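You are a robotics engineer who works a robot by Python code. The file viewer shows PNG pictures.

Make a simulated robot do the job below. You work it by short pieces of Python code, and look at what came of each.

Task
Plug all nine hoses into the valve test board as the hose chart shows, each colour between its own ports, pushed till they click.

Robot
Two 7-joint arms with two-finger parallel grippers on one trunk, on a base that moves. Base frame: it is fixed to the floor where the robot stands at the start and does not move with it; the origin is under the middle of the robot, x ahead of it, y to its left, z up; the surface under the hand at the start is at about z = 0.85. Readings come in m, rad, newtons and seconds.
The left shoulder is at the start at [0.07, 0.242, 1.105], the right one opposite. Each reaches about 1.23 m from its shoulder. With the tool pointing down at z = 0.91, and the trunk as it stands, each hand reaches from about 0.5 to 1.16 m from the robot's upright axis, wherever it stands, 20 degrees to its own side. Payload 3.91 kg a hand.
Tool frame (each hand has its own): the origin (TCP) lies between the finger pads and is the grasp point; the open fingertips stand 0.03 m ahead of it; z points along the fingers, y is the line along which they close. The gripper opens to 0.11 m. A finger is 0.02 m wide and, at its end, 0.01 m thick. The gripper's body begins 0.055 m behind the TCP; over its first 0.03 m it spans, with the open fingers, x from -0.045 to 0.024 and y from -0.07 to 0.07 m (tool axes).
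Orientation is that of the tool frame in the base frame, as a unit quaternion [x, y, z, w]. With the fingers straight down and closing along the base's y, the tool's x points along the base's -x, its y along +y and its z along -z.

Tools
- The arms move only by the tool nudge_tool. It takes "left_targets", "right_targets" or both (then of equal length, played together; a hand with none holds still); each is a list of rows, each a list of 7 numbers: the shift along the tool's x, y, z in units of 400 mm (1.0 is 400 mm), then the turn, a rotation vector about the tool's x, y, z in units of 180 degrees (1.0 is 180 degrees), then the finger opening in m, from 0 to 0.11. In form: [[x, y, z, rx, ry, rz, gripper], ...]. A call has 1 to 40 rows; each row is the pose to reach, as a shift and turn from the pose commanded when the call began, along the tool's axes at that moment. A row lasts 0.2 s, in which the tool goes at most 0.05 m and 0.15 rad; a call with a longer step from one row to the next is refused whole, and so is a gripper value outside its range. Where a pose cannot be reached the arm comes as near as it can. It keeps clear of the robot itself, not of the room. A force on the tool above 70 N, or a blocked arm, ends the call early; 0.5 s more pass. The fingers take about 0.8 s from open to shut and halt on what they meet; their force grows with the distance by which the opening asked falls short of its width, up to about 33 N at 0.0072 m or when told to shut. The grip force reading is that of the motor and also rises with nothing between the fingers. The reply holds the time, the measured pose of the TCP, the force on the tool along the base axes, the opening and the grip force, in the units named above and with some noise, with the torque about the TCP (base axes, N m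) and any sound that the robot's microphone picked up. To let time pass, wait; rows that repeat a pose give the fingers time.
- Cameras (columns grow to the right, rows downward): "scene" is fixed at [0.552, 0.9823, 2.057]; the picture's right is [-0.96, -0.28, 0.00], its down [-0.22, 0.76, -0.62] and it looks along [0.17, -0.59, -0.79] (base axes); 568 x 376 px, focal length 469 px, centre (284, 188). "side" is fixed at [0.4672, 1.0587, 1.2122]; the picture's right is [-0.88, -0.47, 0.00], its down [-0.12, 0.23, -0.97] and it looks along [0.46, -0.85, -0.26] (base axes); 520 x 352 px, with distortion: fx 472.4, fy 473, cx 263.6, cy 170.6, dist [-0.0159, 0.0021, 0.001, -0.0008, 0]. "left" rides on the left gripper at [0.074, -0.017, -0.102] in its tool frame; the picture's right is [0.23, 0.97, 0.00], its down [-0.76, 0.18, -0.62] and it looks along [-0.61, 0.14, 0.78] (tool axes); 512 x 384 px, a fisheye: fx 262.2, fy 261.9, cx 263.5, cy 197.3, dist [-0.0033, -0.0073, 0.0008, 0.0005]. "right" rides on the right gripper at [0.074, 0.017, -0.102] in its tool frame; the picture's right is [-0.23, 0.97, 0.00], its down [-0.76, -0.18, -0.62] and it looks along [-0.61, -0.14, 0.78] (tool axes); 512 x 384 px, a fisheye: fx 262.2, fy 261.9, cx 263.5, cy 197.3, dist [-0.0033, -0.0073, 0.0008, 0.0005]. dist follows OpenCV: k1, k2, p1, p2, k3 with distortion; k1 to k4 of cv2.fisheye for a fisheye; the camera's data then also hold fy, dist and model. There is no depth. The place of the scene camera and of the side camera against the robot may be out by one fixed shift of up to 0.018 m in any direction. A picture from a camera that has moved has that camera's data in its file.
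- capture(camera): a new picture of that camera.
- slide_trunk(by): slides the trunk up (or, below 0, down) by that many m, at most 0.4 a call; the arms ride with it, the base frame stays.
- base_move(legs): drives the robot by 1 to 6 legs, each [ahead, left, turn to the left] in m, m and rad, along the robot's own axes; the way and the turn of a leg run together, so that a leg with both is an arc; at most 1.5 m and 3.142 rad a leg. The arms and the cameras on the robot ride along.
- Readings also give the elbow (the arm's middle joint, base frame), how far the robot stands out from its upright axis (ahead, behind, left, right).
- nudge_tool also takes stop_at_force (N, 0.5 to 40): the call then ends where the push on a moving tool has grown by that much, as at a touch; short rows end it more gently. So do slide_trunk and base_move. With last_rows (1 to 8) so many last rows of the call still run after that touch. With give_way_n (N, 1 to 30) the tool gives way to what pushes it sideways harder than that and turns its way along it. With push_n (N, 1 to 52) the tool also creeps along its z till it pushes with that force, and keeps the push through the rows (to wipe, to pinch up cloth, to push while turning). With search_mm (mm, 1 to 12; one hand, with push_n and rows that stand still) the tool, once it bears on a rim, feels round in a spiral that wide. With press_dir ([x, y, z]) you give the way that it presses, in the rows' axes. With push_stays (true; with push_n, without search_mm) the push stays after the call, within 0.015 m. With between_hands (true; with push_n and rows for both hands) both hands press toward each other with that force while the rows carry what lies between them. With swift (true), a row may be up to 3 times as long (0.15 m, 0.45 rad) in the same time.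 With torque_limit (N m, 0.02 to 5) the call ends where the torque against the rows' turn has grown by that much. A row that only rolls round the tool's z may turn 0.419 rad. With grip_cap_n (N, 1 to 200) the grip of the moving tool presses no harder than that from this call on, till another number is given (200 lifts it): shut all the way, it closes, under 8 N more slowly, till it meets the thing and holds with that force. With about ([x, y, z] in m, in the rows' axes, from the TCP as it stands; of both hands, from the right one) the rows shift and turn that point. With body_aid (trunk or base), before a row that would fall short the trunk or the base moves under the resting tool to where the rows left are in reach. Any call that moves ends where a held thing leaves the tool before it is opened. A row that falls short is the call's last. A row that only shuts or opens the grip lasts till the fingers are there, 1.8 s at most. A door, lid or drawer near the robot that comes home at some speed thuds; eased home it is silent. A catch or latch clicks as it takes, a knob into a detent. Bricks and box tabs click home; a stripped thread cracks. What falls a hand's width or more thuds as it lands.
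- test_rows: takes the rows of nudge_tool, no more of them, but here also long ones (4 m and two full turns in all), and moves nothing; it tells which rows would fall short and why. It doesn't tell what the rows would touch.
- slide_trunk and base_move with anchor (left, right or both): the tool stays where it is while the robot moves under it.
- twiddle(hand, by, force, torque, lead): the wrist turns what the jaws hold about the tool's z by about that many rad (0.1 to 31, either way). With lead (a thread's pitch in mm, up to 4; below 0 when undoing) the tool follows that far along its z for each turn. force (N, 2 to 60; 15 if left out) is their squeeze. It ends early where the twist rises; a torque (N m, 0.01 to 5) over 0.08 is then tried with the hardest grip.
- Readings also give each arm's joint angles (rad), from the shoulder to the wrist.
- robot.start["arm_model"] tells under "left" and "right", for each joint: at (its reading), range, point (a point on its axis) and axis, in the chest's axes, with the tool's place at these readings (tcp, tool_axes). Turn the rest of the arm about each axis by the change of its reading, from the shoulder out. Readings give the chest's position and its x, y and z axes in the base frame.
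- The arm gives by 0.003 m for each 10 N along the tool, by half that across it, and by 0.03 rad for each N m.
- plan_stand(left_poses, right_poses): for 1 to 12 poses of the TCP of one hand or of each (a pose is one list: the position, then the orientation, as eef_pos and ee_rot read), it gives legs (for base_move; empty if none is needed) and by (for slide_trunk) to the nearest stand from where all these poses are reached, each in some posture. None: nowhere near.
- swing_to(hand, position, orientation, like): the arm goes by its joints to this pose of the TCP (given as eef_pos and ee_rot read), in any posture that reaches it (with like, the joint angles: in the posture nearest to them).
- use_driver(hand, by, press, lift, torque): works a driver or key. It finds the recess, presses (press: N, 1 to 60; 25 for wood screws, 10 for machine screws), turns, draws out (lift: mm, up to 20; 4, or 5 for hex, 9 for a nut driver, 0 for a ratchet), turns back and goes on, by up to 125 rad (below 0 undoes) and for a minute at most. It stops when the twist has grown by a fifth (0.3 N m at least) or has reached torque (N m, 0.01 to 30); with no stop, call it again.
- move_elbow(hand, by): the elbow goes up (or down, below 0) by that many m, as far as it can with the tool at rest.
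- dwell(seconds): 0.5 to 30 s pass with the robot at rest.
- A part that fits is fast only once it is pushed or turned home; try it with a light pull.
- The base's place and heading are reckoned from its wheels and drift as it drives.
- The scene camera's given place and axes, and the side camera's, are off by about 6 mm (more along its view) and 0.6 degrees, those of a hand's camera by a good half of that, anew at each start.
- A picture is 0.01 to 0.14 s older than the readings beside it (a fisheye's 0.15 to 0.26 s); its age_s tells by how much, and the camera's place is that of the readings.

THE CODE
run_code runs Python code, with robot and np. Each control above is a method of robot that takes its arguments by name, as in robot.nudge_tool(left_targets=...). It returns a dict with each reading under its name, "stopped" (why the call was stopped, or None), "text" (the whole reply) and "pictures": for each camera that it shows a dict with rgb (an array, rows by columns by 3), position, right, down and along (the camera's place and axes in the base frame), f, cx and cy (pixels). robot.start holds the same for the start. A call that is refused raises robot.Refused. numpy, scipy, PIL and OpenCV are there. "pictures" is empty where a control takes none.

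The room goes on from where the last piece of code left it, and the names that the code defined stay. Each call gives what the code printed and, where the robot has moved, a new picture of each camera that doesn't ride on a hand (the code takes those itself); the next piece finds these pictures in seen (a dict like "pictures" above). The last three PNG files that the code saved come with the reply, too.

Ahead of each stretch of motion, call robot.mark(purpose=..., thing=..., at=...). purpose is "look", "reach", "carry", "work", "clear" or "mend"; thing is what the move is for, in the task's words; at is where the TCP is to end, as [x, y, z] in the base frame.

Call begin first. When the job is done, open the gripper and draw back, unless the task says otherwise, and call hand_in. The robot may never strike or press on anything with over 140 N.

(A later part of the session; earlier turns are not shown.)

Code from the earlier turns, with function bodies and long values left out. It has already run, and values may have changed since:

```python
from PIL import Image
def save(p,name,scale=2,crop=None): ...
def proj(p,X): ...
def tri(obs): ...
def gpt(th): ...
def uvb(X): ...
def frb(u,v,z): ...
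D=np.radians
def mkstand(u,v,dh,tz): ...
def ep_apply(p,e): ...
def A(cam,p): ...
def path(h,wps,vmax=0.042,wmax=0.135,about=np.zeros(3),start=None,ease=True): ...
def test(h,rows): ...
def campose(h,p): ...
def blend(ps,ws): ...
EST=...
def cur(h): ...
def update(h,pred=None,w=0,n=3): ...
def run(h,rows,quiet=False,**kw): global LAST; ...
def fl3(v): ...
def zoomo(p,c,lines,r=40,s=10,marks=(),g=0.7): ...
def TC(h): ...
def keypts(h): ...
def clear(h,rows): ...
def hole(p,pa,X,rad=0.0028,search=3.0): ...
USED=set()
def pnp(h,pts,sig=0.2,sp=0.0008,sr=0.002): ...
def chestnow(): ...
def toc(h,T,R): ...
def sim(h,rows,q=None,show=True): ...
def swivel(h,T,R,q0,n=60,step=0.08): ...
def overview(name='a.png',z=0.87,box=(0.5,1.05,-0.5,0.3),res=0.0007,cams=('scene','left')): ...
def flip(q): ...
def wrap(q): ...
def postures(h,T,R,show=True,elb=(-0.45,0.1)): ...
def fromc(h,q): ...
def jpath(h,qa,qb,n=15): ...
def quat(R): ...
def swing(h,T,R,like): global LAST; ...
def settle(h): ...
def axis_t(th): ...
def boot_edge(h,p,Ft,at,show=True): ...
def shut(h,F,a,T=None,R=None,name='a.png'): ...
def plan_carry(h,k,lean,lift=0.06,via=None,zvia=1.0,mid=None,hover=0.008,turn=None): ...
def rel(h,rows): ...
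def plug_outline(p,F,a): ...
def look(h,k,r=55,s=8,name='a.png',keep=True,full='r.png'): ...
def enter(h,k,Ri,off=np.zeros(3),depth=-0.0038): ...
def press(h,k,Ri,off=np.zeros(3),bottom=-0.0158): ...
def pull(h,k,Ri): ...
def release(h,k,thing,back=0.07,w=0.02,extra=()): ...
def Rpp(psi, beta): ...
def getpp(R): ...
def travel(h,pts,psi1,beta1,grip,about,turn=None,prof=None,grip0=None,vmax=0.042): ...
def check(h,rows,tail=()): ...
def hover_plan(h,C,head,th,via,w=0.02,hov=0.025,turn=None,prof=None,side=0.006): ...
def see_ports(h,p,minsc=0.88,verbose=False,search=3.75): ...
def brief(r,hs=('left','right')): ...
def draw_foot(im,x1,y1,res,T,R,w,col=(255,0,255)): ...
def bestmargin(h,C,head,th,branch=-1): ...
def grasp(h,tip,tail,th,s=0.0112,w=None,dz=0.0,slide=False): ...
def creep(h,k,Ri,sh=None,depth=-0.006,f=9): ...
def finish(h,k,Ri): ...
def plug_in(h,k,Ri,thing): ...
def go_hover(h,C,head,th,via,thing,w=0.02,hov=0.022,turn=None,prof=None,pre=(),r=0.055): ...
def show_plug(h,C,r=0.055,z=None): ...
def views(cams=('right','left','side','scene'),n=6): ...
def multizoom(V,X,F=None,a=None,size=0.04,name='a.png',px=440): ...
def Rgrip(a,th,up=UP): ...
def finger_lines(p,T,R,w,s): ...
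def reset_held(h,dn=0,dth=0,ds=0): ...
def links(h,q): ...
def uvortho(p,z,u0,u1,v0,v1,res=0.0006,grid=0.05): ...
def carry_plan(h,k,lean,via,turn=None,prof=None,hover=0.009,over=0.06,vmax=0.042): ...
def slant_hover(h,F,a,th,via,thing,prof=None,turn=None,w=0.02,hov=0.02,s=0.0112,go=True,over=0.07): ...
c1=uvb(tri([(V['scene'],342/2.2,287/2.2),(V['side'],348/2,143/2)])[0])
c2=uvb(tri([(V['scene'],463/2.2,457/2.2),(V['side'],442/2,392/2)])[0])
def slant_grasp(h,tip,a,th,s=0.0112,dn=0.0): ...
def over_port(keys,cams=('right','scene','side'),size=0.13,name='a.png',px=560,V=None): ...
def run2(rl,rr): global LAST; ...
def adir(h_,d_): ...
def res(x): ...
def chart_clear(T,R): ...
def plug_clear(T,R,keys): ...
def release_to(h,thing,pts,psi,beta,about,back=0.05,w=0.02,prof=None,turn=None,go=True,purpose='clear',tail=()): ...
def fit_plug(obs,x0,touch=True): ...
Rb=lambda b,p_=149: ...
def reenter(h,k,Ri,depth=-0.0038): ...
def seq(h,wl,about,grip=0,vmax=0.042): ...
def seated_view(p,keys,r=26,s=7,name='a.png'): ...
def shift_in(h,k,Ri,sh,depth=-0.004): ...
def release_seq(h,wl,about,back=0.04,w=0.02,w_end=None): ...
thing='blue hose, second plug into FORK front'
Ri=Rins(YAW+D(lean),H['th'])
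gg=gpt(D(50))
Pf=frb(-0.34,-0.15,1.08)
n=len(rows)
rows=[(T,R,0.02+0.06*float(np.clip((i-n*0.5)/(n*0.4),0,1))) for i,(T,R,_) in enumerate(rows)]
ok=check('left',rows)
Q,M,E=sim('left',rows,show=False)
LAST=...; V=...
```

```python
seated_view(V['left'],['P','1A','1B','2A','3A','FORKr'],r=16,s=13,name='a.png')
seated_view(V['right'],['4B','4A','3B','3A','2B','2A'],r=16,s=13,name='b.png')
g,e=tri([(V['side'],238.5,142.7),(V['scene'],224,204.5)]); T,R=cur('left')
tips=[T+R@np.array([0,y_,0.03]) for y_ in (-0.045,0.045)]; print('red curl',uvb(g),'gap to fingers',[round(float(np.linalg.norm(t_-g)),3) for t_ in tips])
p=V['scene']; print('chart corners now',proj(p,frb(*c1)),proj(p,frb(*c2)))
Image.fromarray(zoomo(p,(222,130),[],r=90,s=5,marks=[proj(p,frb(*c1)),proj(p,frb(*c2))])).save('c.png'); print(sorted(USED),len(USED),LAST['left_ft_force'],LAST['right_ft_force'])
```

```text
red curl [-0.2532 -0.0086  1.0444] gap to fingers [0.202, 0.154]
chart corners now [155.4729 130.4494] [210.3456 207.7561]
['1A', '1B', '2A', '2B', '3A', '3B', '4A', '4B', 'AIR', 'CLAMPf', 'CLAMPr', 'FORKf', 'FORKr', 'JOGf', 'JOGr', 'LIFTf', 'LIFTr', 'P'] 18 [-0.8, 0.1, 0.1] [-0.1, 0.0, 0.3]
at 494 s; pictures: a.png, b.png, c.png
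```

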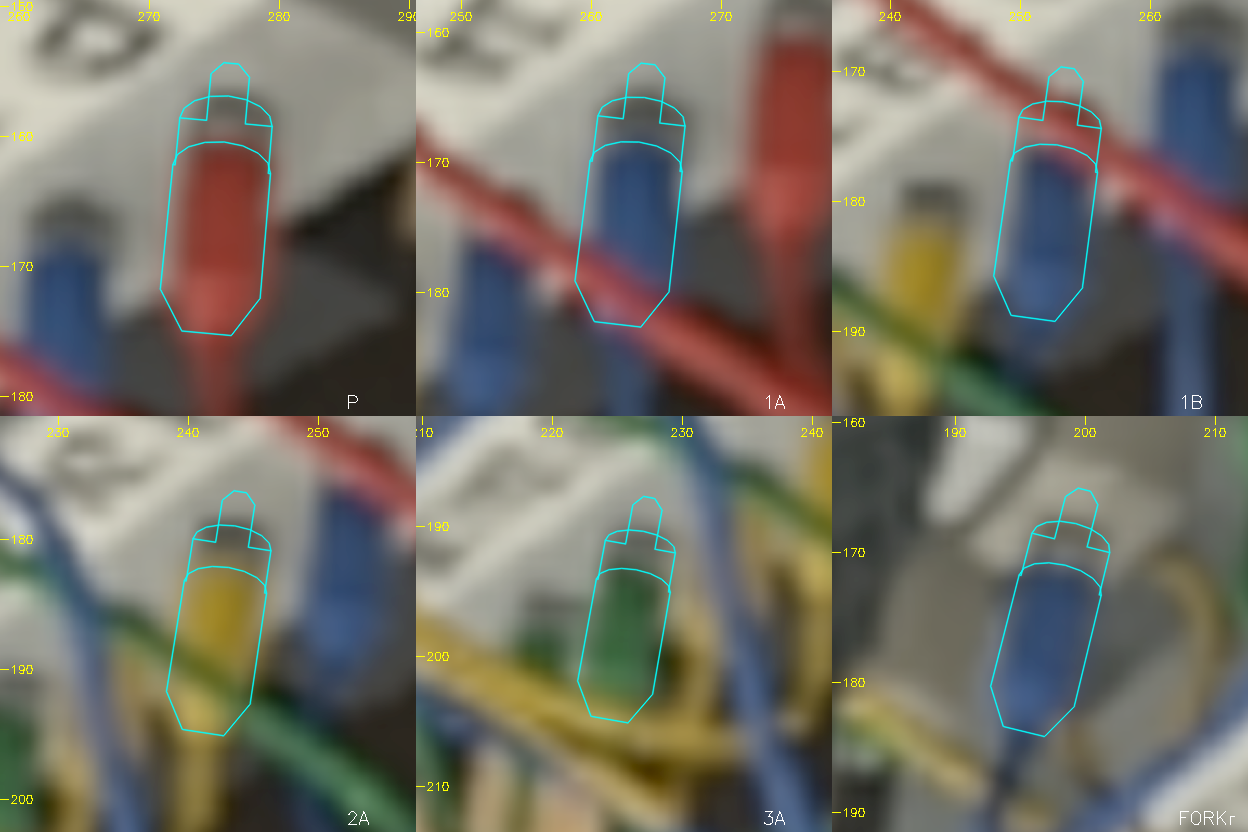

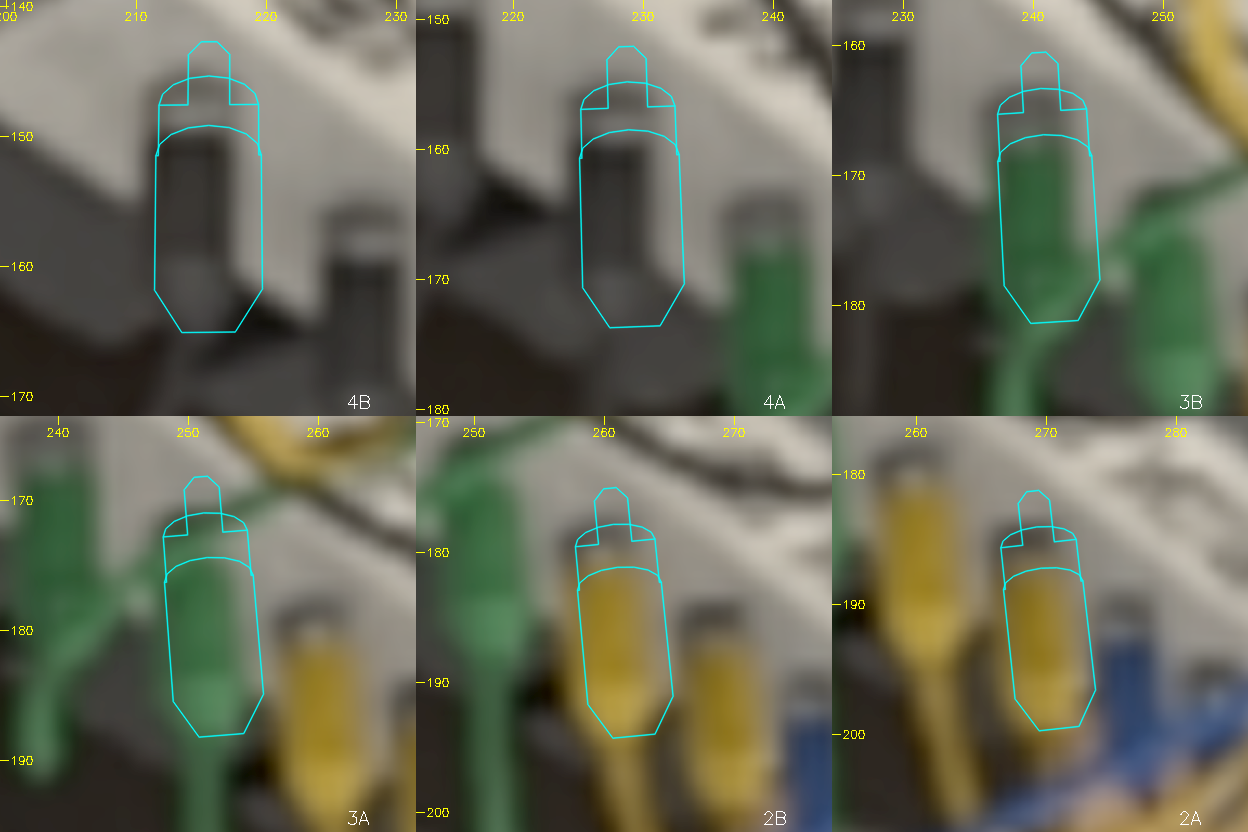

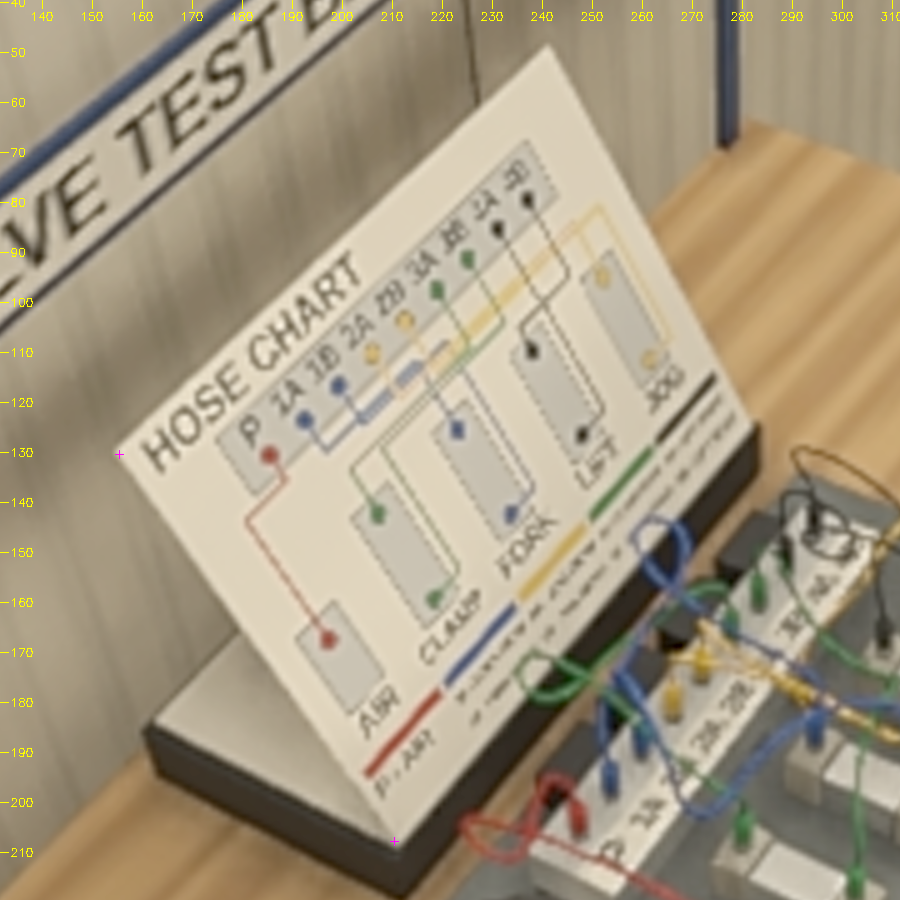

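Request:
hand_in()

```text
Handed in.
```

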